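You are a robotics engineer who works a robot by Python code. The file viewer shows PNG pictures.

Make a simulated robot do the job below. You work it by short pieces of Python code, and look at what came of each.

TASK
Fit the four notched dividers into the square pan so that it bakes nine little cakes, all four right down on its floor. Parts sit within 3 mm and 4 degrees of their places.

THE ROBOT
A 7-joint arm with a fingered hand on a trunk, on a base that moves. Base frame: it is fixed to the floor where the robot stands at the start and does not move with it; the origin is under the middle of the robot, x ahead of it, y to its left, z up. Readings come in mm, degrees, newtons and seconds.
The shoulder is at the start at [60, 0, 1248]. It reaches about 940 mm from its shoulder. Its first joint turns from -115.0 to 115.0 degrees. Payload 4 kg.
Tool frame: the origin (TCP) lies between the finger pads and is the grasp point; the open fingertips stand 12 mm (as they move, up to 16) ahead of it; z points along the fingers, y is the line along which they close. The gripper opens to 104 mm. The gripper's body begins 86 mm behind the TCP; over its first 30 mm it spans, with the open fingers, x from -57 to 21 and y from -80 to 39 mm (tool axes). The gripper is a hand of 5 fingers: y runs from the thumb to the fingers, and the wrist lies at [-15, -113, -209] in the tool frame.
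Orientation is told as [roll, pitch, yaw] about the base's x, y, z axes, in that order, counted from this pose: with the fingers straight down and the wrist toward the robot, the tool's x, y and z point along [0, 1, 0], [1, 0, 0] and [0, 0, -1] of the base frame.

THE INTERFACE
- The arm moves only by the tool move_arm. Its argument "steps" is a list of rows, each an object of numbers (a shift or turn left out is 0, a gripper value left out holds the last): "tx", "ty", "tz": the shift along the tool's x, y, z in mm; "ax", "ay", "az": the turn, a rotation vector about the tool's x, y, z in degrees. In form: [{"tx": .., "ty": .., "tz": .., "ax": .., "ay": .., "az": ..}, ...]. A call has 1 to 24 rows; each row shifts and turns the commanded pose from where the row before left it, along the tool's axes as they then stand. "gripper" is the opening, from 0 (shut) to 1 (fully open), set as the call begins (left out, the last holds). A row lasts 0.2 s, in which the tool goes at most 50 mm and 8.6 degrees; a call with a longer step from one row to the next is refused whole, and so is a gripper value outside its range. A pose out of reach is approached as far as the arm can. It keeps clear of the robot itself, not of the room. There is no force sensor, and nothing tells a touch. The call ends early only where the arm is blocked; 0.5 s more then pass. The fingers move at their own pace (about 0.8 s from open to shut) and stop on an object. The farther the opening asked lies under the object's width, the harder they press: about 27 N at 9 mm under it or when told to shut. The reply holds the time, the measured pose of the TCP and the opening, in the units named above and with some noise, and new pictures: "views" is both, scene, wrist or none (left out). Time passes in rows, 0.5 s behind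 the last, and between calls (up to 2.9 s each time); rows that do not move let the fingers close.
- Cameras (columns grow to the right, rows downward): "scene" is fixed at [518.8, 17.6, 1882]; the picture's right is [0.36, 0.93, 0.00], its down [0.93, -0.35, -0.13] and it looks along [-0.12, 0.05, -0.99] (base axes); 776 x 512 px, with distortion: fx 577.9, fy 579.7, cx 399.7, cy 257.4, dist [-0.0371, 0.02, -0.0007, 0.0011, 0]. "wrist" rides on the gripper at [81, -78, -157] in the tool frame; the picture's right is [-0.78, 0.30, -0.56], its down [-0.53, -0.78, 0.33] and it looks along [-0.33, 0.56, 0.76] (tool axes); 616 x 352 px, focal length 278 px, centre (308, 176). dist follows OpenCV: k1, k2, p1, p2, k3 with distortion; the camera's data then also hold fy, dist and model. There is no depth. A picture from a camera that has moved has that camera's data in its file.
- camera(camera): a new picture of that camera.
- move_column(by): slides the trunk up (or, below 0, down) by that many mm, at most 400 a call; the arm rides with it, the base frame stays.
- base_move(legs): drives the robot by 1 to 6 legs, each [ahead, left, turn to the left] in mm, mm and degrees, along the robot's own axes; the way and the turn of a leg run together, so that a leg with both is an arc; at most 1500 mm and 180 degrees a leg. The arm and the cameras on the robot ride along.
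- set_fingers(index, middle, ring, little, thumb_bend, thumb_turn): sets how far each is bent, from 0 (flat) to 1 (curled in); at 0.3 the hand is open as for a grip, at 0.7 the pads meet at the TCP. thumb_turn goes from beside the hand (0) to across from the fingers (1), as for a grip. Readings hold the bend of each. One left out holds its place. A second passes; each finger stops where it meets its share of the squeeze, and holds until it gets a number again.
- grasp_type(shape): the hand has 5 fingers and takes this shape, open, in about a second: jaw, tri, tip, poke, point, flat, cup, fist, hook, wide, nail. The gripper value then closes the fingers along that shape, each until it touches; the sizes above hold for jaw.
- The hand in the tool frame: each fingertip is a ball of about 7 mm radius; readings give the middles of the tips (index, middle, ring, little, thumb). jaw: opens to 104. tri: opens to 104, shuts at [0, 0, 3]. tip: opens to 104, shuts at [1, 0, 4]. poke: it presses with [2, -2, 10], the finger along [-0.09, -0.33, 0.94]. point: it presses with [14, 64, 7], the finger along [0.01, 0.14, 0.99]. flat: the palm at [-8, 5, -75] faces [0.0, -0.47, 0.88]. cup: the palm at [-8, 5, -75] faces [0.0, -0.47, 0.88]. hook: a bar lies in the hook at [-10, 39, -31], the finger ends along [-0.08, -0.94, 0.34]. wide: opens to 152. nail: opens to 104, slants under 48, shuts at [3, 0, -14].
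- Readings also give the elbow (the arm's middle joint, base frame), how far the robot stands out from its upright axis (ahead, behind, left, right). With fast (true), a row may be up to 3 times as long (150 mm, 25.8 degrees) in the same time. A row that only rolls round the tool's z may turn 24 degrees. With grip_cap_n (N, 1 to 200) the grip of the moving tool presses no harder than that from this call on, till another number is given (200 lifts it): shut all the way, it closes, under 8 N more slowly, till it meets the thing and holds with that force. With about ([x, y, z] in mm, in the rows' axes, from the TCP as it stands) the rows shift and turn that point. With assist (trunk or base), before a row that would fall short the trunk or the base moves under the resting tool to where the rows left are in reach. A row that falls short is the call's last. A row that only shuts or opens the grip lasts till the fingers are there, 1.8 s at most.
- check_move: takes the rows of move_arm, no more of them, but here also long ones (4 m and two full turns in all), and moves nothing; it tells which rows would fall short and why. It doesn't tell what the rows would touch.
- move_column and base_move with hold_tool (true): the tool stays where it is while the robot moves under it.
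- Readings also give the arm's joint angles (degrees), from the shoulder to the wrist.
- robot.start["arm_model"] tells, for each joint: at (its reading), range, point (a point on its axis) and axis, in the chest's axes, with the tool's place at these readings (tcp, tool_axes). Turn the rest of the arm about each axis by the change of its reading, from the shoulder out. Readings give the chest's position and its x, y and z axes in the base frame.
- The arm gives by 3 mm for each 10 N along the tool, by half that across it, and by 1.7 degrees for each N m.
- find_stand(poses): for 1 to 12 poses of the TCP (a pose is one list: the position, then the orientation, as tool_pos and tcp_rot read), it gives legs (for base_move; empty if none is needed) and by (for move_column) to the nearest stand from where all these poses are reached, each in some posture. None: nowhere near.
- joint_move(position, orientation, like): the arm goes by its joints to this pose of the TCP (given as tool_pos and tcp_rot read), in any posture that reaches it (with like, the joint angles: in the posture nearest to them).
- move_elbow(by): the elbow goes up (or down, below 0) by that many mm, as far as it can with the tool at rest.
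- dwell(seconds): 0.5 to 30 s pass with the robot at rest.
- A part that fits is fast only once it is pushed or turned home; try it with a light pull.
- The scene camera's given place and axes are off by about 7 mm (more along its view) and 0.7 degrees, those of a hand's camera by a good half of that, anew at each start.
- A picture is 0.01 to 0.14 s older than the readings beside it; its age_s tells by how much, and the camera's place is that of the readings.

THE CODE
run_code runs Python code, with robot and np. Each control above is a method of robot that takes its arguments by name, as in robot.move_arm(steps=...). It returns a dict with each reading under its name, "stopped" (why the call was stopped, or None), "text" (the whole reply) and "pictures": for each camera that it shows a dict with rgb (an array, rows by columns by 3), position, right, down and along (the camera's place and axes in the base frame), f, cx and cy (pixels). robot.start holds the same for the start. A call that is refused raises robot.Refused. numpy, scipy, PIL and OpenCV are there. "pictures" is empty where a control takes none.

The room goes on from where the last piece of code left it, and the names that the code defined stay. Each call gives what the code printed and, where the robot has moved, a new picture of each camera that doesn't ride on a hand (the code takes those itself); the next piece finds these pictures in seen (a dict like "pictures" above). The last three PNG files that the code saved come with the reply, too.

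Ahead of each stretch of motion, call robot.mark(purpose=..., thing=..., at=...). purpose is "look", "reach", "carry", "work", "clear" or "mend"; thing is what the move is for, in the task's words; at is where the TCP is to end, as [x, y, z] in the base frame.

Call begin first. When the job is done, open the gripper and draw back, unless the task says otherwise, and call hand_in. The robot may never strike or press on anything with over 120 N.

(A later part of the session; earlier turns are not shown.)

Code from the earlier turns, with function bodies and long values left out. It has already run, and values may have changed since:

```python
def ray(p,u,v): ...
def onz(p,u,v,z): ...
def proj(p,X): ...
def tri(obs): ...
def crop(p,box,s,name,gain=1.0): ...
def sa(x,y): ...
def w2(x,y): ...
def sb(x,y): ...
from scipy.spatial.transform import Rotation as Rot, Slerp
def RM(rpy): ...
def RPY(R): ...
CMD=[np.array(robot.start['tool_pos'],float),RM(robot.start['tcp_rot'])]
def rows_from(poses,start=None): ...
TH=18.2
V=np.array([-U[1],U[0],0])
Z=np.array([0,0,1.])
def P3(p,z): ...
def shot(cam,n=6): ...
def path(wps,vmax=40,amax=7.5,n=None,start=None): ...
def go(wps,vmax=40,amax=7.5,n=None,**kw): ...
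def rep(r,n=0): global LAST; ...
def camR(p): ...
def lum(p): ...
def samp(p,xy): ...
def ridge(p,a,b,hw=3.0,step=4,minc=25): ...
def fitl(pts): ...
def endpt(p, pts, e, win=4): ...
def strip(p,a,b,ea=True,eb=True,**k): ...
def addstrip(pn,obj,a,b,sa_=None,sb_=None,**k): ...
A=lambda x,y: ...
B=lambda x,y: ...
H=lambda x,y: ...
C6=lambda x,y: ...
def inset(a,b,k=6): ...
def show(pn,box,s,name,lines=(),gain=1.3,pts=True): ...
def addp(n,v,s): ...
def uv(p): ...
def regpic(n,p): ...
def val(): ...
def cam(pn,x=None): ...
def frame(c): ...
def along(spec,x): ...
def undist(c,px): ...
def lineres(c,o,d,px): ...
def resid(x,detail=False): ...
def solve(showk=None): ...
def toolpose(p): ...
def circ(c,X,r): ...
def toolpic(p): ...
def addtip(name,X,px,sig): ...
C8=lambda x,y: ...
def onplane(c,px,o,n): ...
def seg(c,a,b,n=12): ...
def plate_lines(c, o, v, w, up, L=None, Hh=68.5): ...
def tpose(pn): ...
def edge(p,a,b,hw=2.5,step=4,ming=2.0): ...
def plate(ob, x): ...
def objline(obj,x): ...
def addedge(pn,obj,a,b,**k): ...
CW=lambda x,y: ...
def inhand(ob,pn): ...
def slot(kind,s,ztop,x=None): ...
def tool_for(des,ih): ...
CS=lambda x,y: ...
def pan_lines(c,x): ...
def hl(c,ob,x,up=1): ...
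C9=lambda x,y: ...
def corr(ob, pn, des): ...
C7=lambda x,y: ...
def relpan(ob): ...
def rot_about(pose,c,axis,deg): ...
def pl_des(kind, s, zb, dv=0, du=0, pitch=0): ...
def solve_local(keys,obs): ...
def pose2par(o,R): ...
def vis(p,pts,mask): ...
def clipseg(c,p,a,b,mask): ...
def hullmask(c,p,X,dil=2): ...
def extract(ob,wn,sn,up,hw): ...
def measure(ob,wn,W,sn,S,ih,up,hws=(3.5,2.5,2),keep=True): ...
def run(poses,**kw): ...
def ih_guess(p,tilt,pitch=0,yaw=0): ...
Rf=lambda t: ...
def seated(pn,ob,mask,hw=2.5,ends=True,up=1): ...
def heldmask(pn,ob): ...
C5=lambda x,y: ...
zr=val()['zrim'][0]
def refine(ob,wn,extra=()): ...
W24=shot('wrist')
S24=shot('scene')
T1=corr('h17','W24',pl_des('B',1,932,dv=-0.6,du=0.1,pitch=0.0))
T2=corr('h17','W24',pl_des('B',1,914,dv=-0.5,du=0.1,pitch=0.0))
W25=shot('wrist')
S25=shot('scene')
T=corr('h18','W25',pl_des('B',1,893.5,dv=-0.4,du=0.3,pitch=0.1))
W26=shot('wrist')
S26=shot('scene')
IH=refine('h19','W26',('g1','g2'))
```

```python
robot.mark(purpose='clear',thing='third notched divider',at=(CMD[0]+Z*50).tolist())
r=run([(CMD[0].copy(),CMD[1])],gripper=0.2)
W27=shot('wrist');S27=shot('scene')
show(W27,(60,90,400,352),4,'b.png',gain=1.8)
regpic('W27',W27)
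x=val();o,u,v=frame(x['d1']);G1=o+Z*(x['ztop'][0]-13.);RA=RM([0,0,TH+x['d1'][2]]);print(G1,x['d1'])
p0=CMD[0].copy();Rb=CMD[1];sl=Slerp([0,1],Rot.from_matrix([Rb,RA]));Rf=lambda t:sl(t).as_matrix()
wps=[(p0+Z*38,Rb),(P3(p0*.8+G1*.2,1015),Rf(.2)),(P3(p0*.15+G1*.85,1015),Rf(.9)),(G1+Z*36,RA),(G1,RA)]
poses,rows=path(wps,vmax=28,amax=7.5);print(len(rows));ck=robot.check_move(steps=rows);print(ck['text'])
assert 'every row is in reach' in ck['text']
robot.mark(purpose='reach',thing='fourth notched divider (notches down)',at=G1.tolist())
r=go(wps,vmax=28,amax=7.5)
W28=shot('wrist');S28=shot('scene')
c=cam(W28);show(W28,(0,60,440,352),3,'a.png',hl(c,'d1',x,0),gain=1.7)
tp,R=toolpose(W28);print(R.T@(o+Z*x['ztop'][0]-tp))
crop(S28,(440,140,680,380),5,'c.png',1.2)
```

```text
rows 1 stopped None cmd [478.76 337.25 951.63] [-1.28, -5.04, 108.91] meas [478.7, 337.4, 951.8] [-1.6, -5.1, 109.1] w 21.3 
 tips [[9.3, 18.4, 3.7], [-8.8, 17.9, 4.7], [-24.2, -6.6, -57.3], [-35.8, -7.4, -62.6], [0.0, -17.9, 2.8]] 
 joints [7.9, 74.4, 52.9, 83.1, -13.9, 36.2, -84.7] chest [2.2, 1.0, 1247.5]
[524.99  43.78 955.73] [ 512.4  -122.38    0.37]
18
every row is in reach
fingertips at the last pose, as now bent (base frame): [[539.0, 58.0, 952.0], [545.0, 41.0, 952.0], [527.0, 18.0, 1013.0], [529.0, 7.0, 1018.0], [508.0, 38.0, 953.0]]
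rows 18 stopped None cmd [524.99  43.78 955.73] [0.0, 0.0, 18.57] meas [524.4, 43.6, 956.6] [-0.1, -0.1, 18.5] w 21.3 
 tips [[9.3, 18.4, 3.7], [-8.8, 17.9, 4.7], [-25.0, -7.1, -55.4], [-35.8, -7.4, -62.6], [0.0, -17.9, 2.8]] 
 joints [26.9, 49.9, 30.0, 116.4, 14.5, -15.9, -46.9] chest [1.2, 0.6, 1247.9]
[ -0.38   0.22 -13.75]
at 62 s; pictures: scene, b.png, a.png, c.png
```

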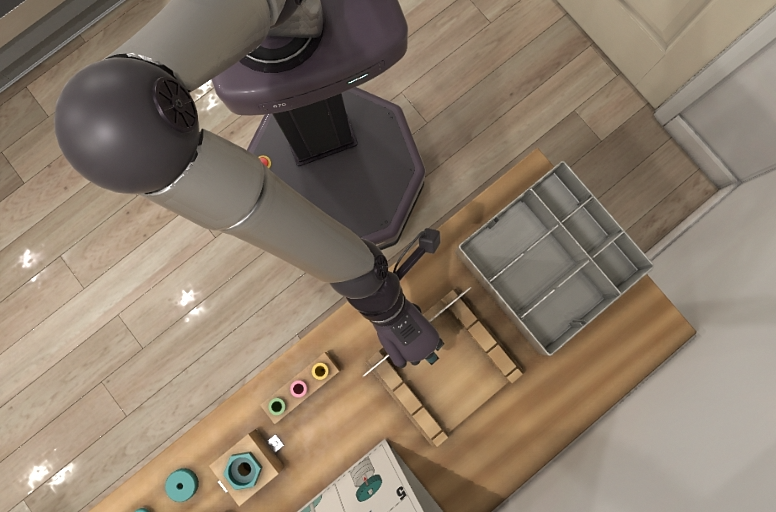

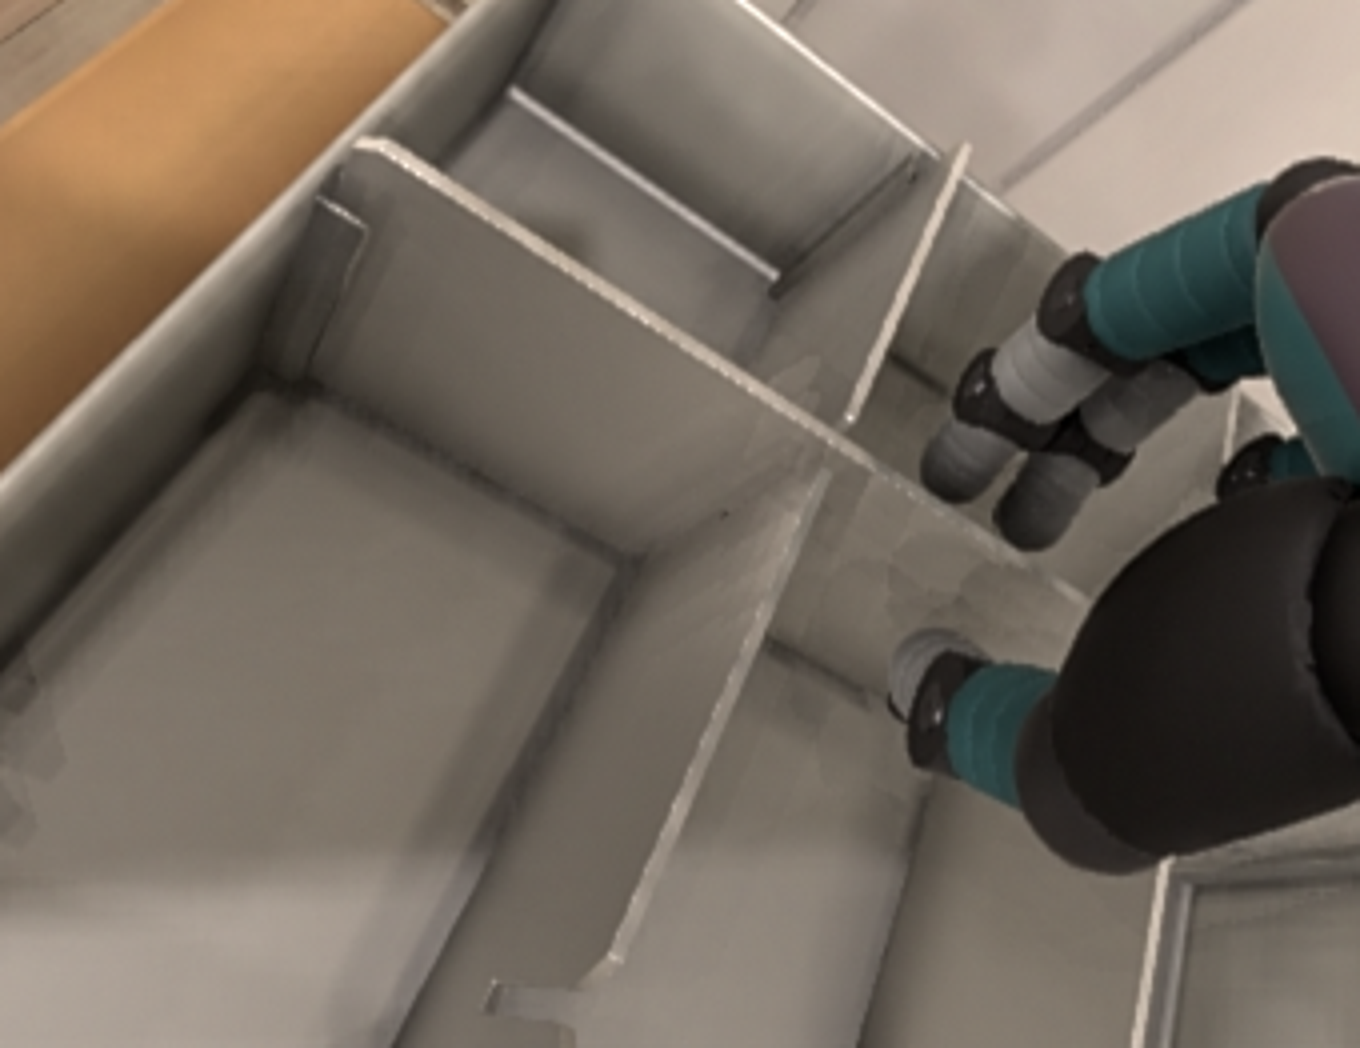

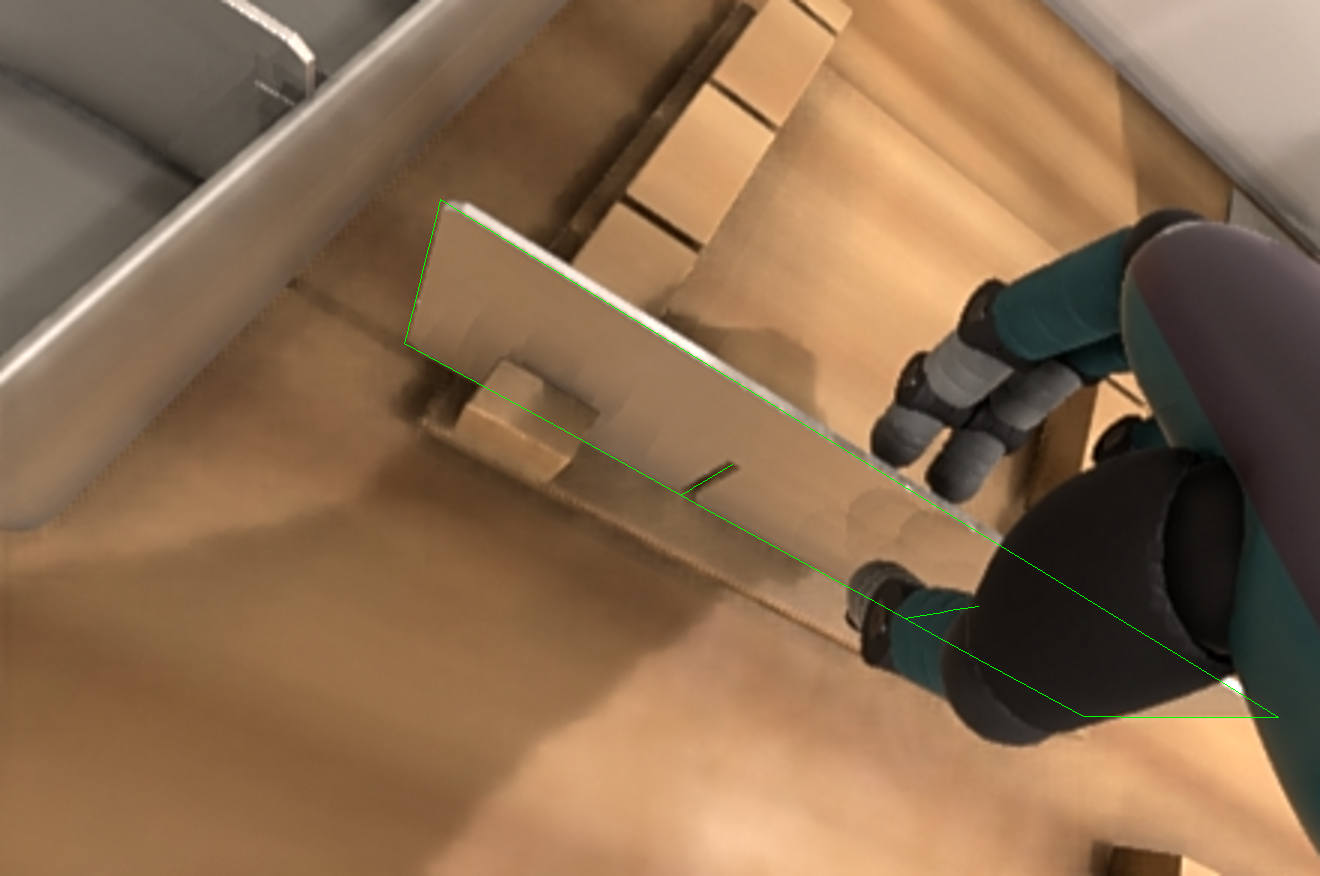

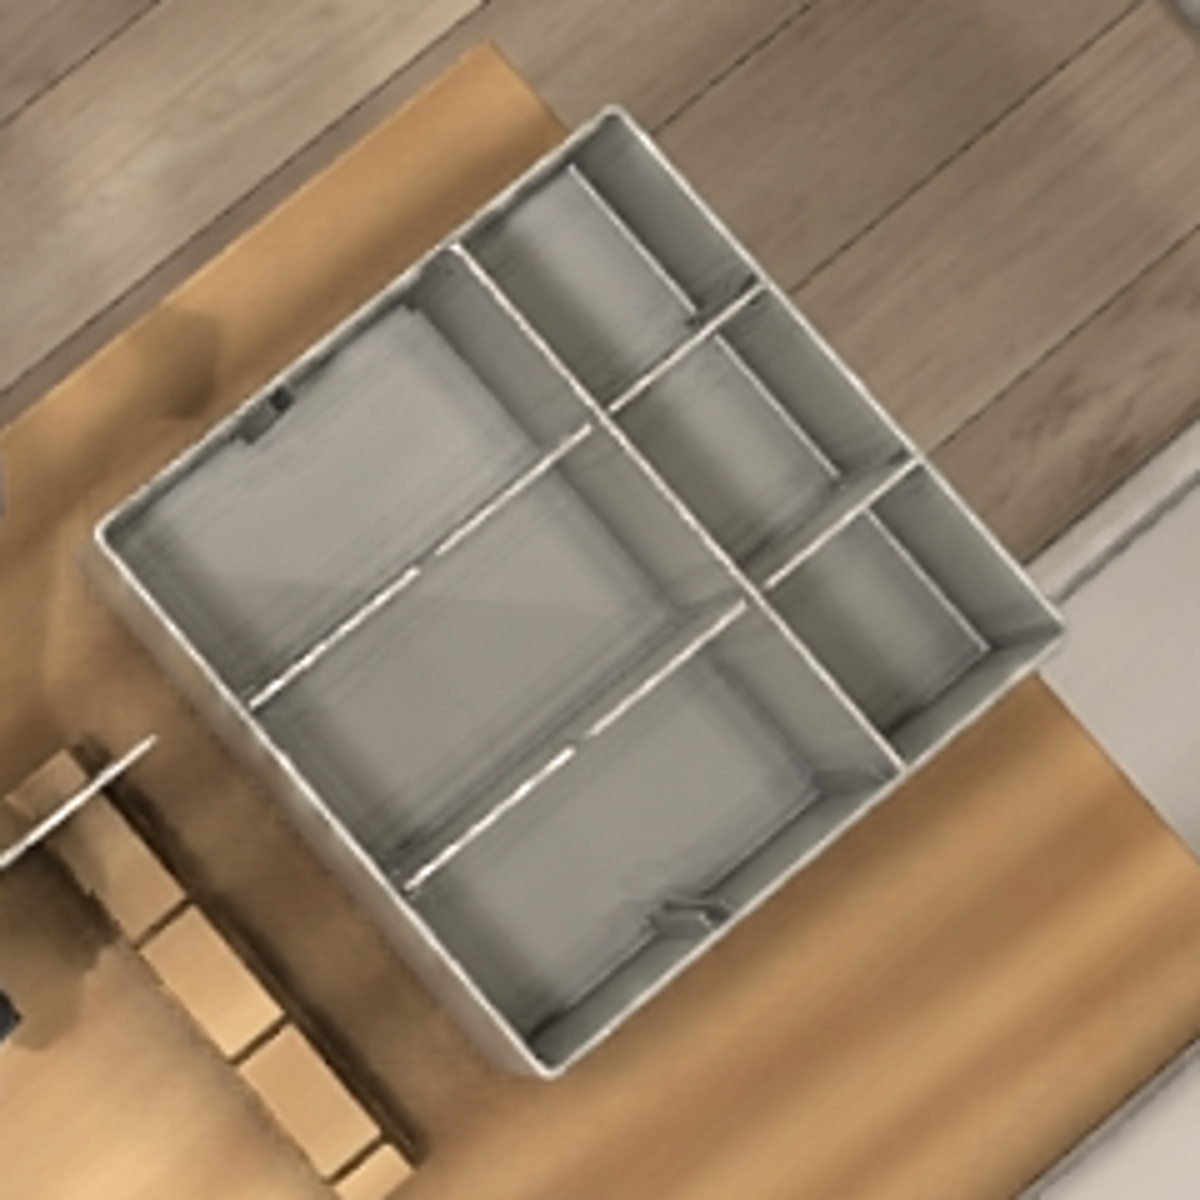

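```python
IH=ih_guess([-0.4,0.2,-13.3],5.0,0.5,-1.5)
T=tool_for(pl_des('B',-1,975,dv=-0.5,pitch=0.8),IH);print(T[0],RPY(T[1]))
p0=CMD[0].copy();Ra=CMD[1];sl=Slerp([0,1],Rot.from_matrix([Ra,T[1]]));Rf=lambda t:sl(t).as_matrix()
wps=[(p0+Z*35,Ra),(p0+Z*76+V*3,Ra),(P3(p0*.75+T[0]*.25,1050),Rf(.25)),(P3(p0*.08+T[0]*.92,1046),Rf(.93)),T]
poses,rows=path(wps,vmax=28,amax=7.5);print(len(rows))
ck=robot.check_move(steps=rows);print(ck['text'])
assert 'every row is in reach' in ck['text']
r=run([(CMD[0].copy(),CMD[1])],gripper=0.0,grip_cap_n=11)
robot.mark(purpose='carry',thing='fourth notched divider (notches down) across the pan, right guides',at=(T[0]-Z*81).tolist())
r=go(wps,vmax=28,amax=7.5)
W29=shot('wrist');S29=shot('scene')
IH=measure('h20','W29',W29,'S29',S29,IH,0,hws=(5,3.5,2.5,2))
```

```text
[ 504.15  265.44 1032.97] [  1.17  -5.03 110.09]
17
every row is in reach
fingertips at the last pose, as now bent (base frame): [[489.0, 279.0, 1031.0], [506.0, 285.0, 1031.0], [532.0, 263.0, 1087.0], [543.0, 265.0, 1094.0], [510.0, 249.0, 1029.0]]
rows 1 stopped None cmd [524.99  43.78 955.73] [0.0, 0.0, 18.57] meas [524.5, 43.6, 956.3] [-0.1, -0.1, 18.4] w 0.1 
 tips [[10.2, 4.5, 4.2], [-9.9, 6.5, 3.7], [-24.6, -6.8, -60.7], [-35.4, -7.6, -68.1], [0.0, -6.9, 2.8]] 
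 joints [26.8, 49.9, 29.9, 116.4, 14.5, -16.0, -46.9] chest [1.3, 0.6, 1247.9]
rows 17 stopped None cmd [ 504.15  265.44 1032.97] [1.17, -5.03, 110.09] meas [504.0, 264.4, 1033.0] [1.2, -5.0, 109.9] w 0.1 
 tips [[10.2, 4.5, 4.2], [-9.4, 5.6, 4.1], [-25.0, -4.3, -64.6], [-36.7, -5.9, -70.1], [0.0, -6.9, 2.8]] 
 joints [17.2, 66.5, 56.7, 82.5, -10.6, 51.2, -86.2] chest [1.5, 0.4, 1247.8]
cost (np.float64(15.359805753422537), 241) [ 563.8    93.95 1044.21    3.13   -1.24   95.37] [ 0.1  -1.44 -0.79] [ 0.09 -0.02 -0.  ]
- top    113.8 -27.9 1038.1
- bottom 109.8 -26.7 967.0
+ top    -108.3 -47.0 1050.3
+ bottom -112.3 -45.8 979.2
in hand [ -1.37   1.46 -12.86] tilt 3.9 pitch -2.3 yaw 3.3
at 68 s; pictures: scene, a.png, c.png
```

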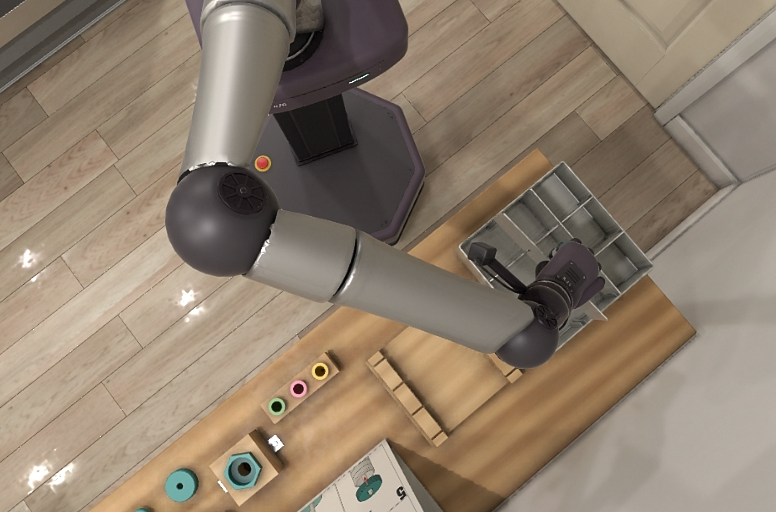

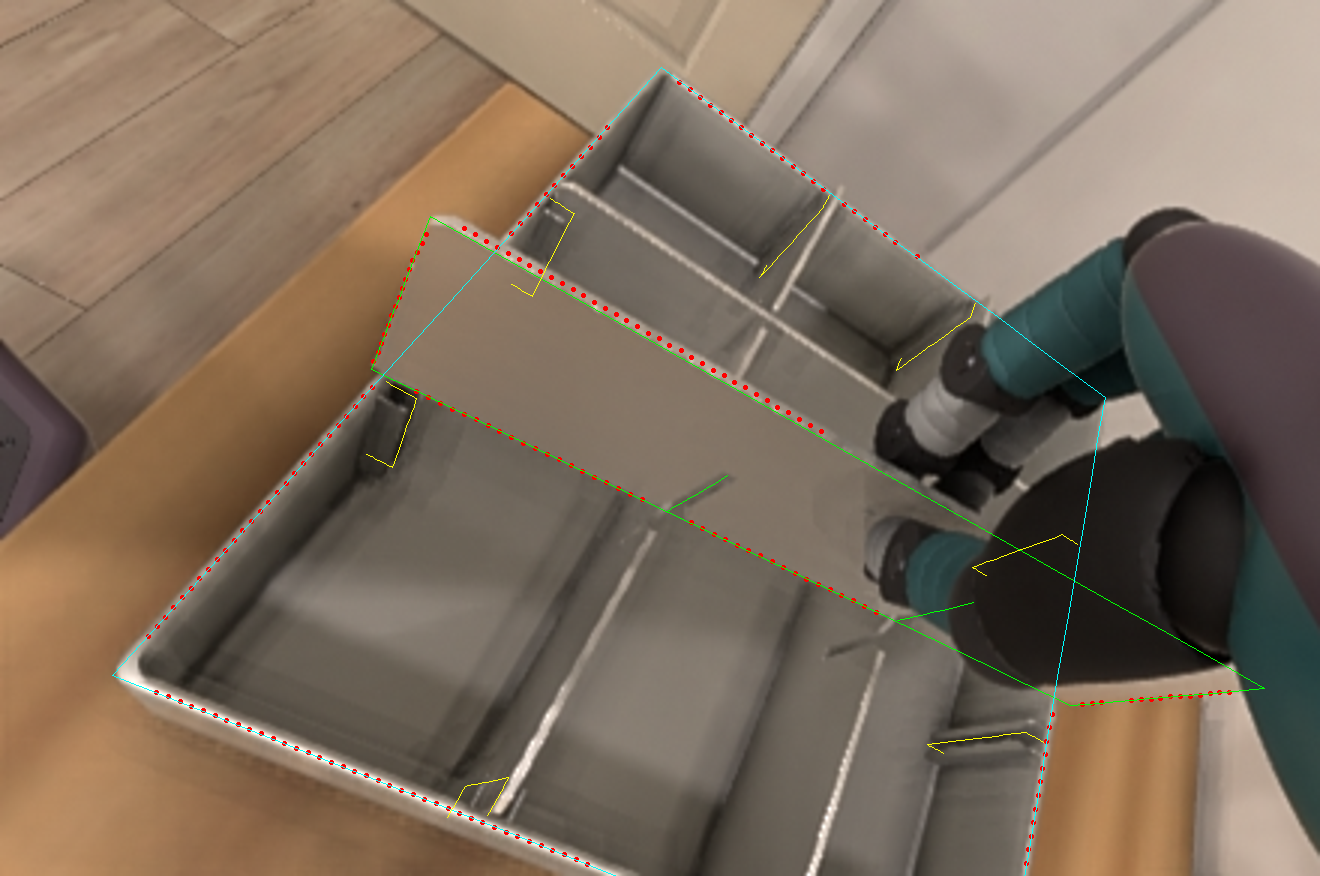

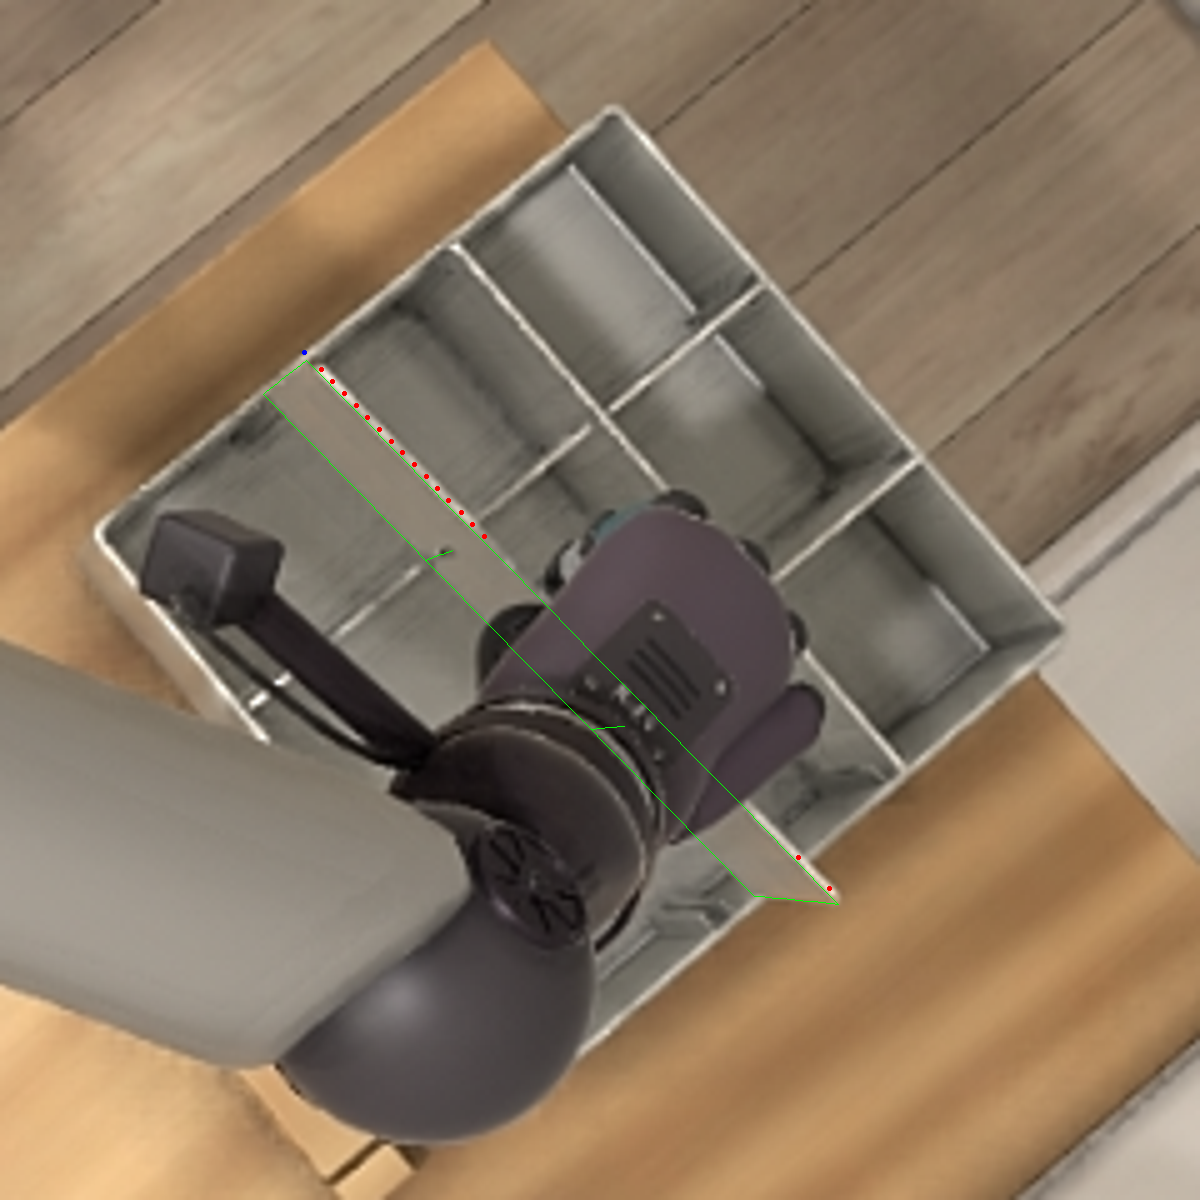

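```python
T1=corr('h20','W29',pl_des('B',-1,971.5,dv=0.0,du=0.0,pitch=2.0))
T2=corr('h20','W29',pl_des('B',-1,zr+7,dv=0.0,du=0.0,pitch=1.8));print(T1[0]-CMD[0],RPY(T1[1]))
r=go([T1,T2],vmax=5,amax=2)
W30=shot('wrist');S30=shot('scene')
IH=measure('h21','W30',W30,'S30',S30,IH,0)
IH=refine('h21','W30',('g1','g2'))
```

```text
[ 0.1  -0.25 -1.57] [ -0.04  -3.86 105.32]
rows 6 stopped None cmd [ 504.05  265.13 1020.03] [-0.24, -3.88, 105.34] meas [504.6, 263.9, 1021.5] [0.1, -3.9, 105.7] w 0.1 
 tips [[10.2, 4.5, 4.2], [-9.4, 5.6, 4.1], [-25.0, -4.3, -64.6], [-36.7, -5.9, -70.1], [0.0, -6.9, 2.8]] 
 joints [17.8, 65.5, 55.4, 85.9, -10.8, 44.9, -83.9] chest [1.5, 0.4, 1247.8]
cost (np.float64(16.75842832277622), 254) [ 563.05   92.98 1033.15    2.04   -0.13   90.95] [ 0.15  0.34 -1.01] [-0.02 -0.   -0.  ]
- top    113.6 -37.5 1029.2
- bottom 111.0 -37.3 958.0
+ top    -109.6 -39.4 1037.1
+ bottom -112.1 -39.3 965.9
in hand [ -1.27   1.45 -12.8 ] tilt 3.9 pitch -2.2 yaw 3.3
[ 562.91   93.   1033.13    2.02   -0.13   90.96]
- top    113.4 -37.4 1029.2
- bottom 110.9 -37.3 958.0
+ top    -109.7 -39.4 1037.1
+ bottom -112.2 -39.3 965.9
at 70 s; pictures: scene, a.png, c.png
```

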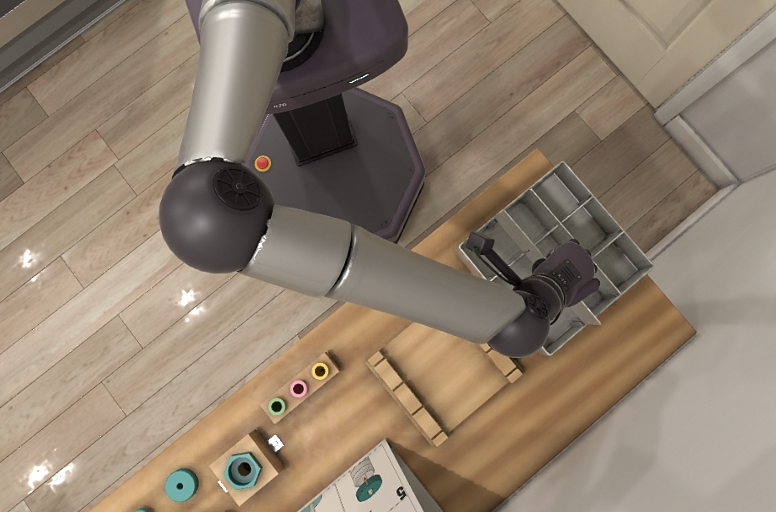

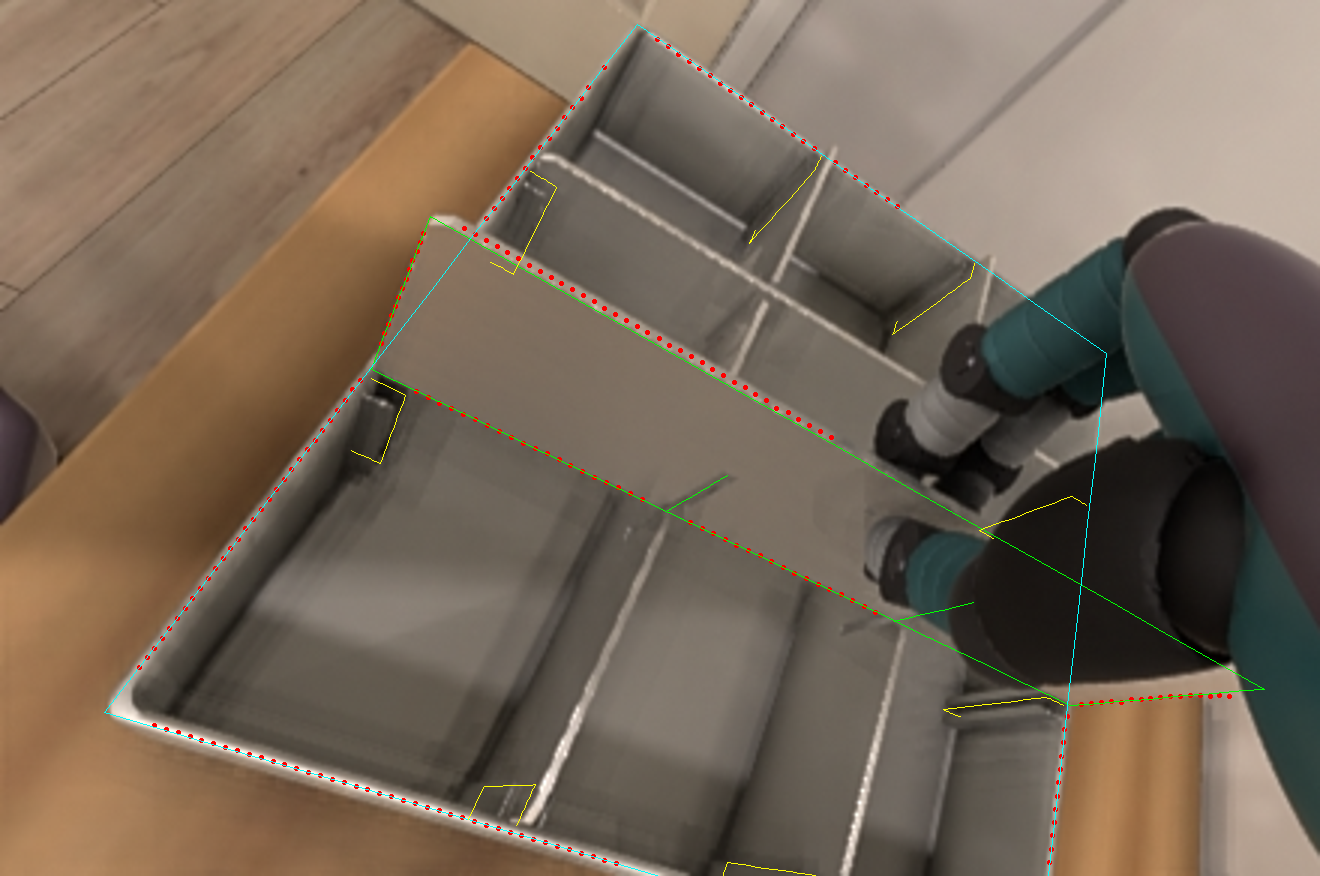

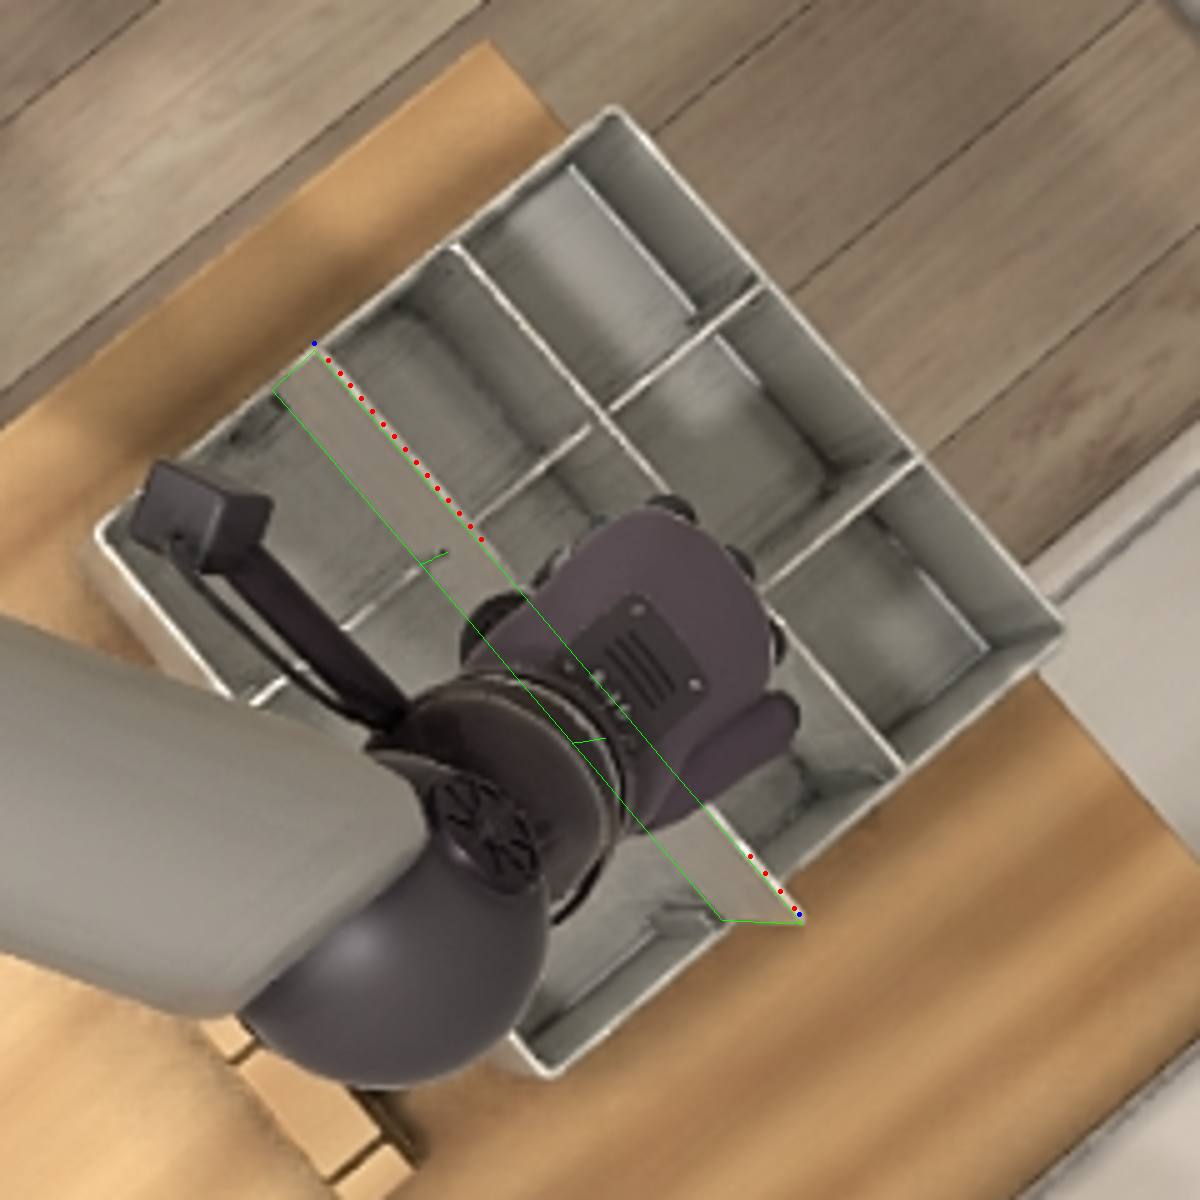

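```python
C=lambda z,uc,pt:corr('h21','W30',pl_des('B',-1,z,dv=-uc,du=0.0,pitch=pt))
poses=[C(959.5,-0.3,2.0),C(956.5,-0.1,2.0),C(953.8,0.0,2.0),C(952,1.2,2.0),C(950.5,1.9,2.0),C(947.5,1.9,1.8),C(943.5,1.5,1.3),C(939.5,1.0,0.7),C(936,0.7,0.3)]
r=run(poses)
W31=shot('wrist');S31=shot('scene')
IH=measure('h22','W31',W31,'S31',S31,IH,0)
IH=refine('h22','W31',('g1','g2'))
```

```text
rows 9 stopped None cmd [503.45 265.71 994.1 ] [-1.97, -3.86, 104.95] meas [504.5, 265.8, 995.2] [-2.0, -4.0, 105.0] w 0.1 
 tips [[10.2, 4.5, 4.2], [-9.4, 5.6, 4.1], [-25.0, -4.3, -64.6], [-36.7, -5.9, -70.1], [0.0, -6.9, 2.8]] 
 joints [17.8, 67.7, 54.3, 87.6, -12.1, 39.7, -85.4] chest [1.5, 0.4, 1247.8]
cost (np.float64(14.584785904154497), 254) [ 563.14   94.35 1008.12    0.19   -0.05   90.3 ] [ 0.37  0.03 -0.56] [ 0.02  0.03 -0.  ]
- top    113.8 -37.4 1007.7
- bottom 113.5 -37.3 936.5
+ top    -109.6 -36.7 1008.5
+ bottom -109.8 -36.7 937.3
in hand [ -1.4    1.29 -13.36] tilt 3.9 pitch -2.5 yaw 3.5
[ 562.9    94.43 1007.89    0.12   -0.06   90.33]
- top    113.5 -37.2 1007.7
- bottom 113.4 -37.1 936.4
+ top    -109.8 -36.7 1008.1
+ bottom -109.9 -36.6 936.9
at 72 s; pictures: scene, a.png, c.png
```

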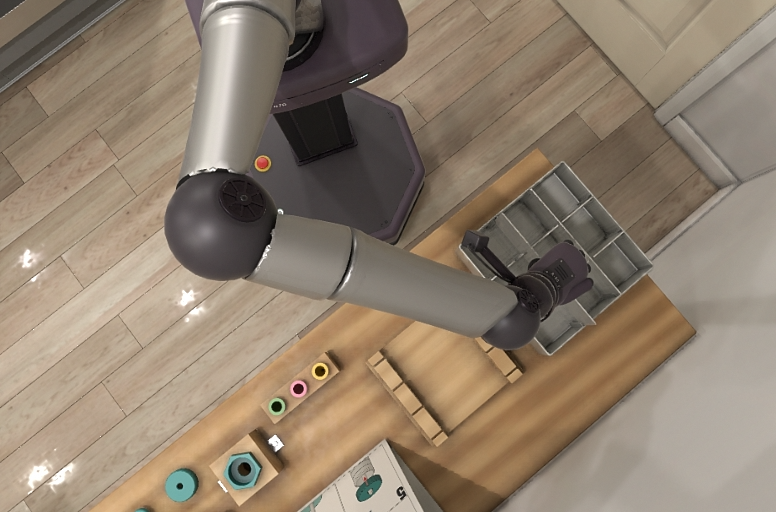

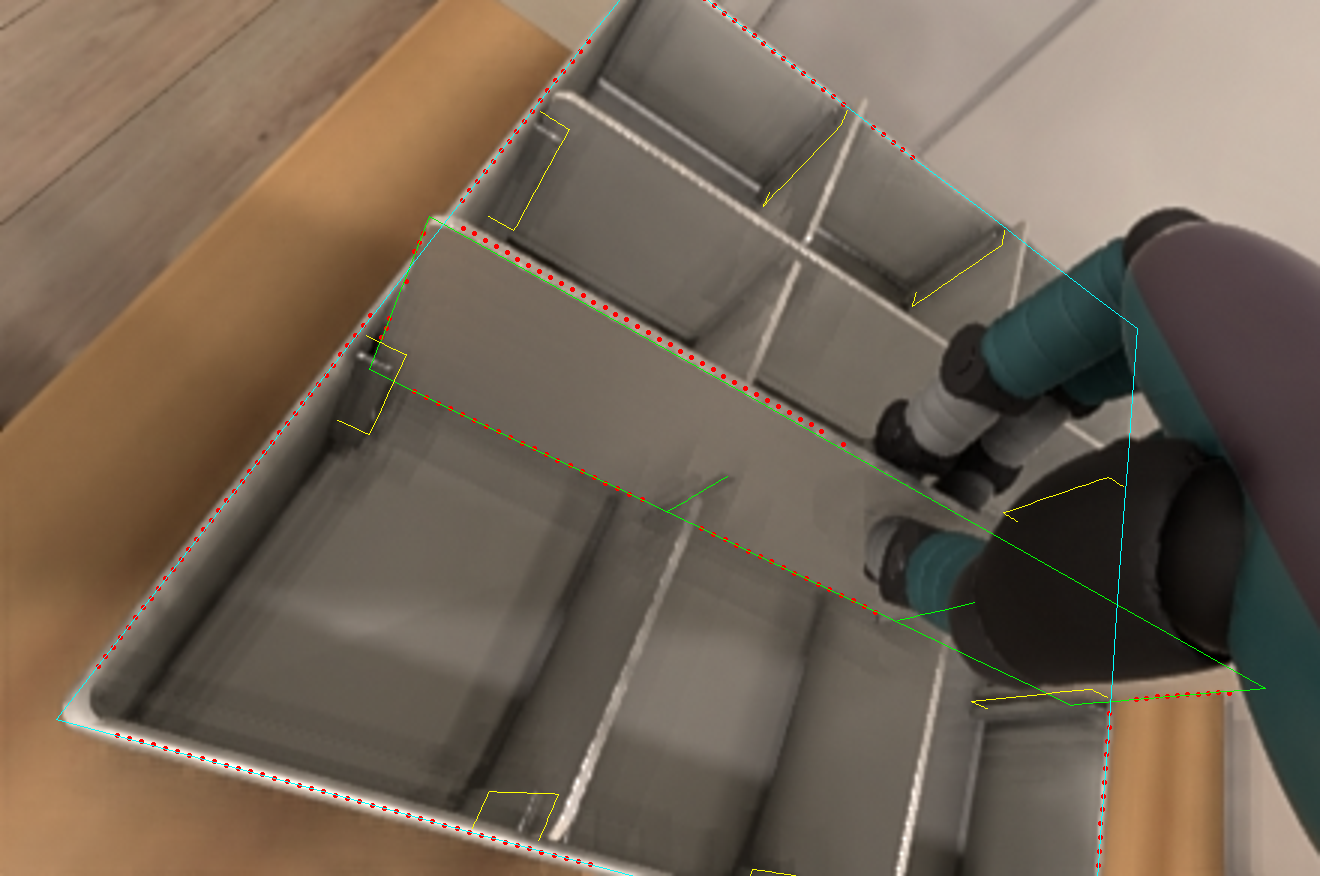

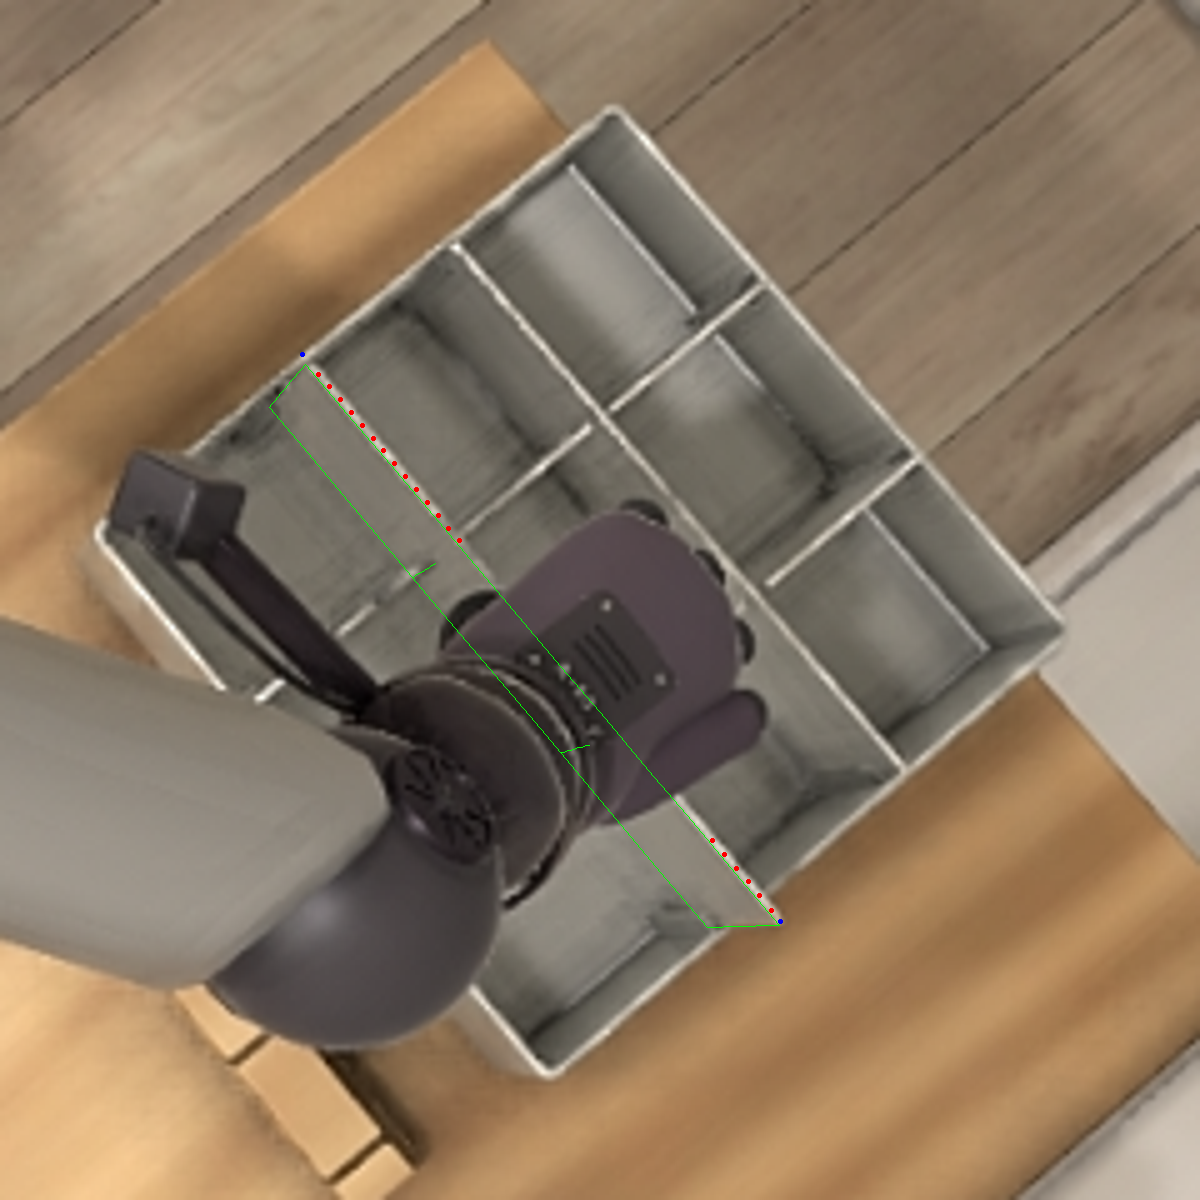

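```python
C=lambda z,uc,pt:corr('h22','W31',pl_des('B',-1,z,dv=-uc,du=0.1,pitch=pt))
r=go([C(932,0.6,0.0),C(920,0.5,0.0),C(893.3,0.5,0.0)],vmax=5.5)
W32=shot('wrist');S32=shot('scene')
IH=measure('h23','W32',W32,'S32',S32,IH,0)
show(W32,(60,90,400,352),4,'b.png',gain=1.8)
```

```text
rows 9 stopped None cmd [502.37 264.72 950.74] [-2.09, -3.81, 105.09] meas [503.6, 265.0, 951.9] [-2.0, -4.0, 105.0] w 0.1 
 tips [[10.2, 4.5, 4.2], [-9.4, 5.6, 4.1], [-25.0, -4.3, -64.6], [-36.7, -5.9, -70.1], [0.0, -6.9, 2.8]] 
 joints [16.8, 72.7, 52.2, 86.3, -13.7, 36.9, -87.7] chest [1.5, 0.5, 1247.8]
cost (np.float64(7.812987387914008), 249) [562.53  93.57 966.27  -0.1   -0.15  90.17] [0.55 0.6  0.78] [ 0.01  0.02 -0.  ]
- top    113.1 -38.4 966.5
- bottom 113.3 -38.2 895.2
+ top    -110.2 -37.3 966.1
+ bottom -110.0 -37.1 894.8
in hand [ -1.65   0.82 -14.65] tilt 3.8 pitch -2.1 yaw 3.3
at 74 s; pictures: scene, a.png, c.png, b.png
```

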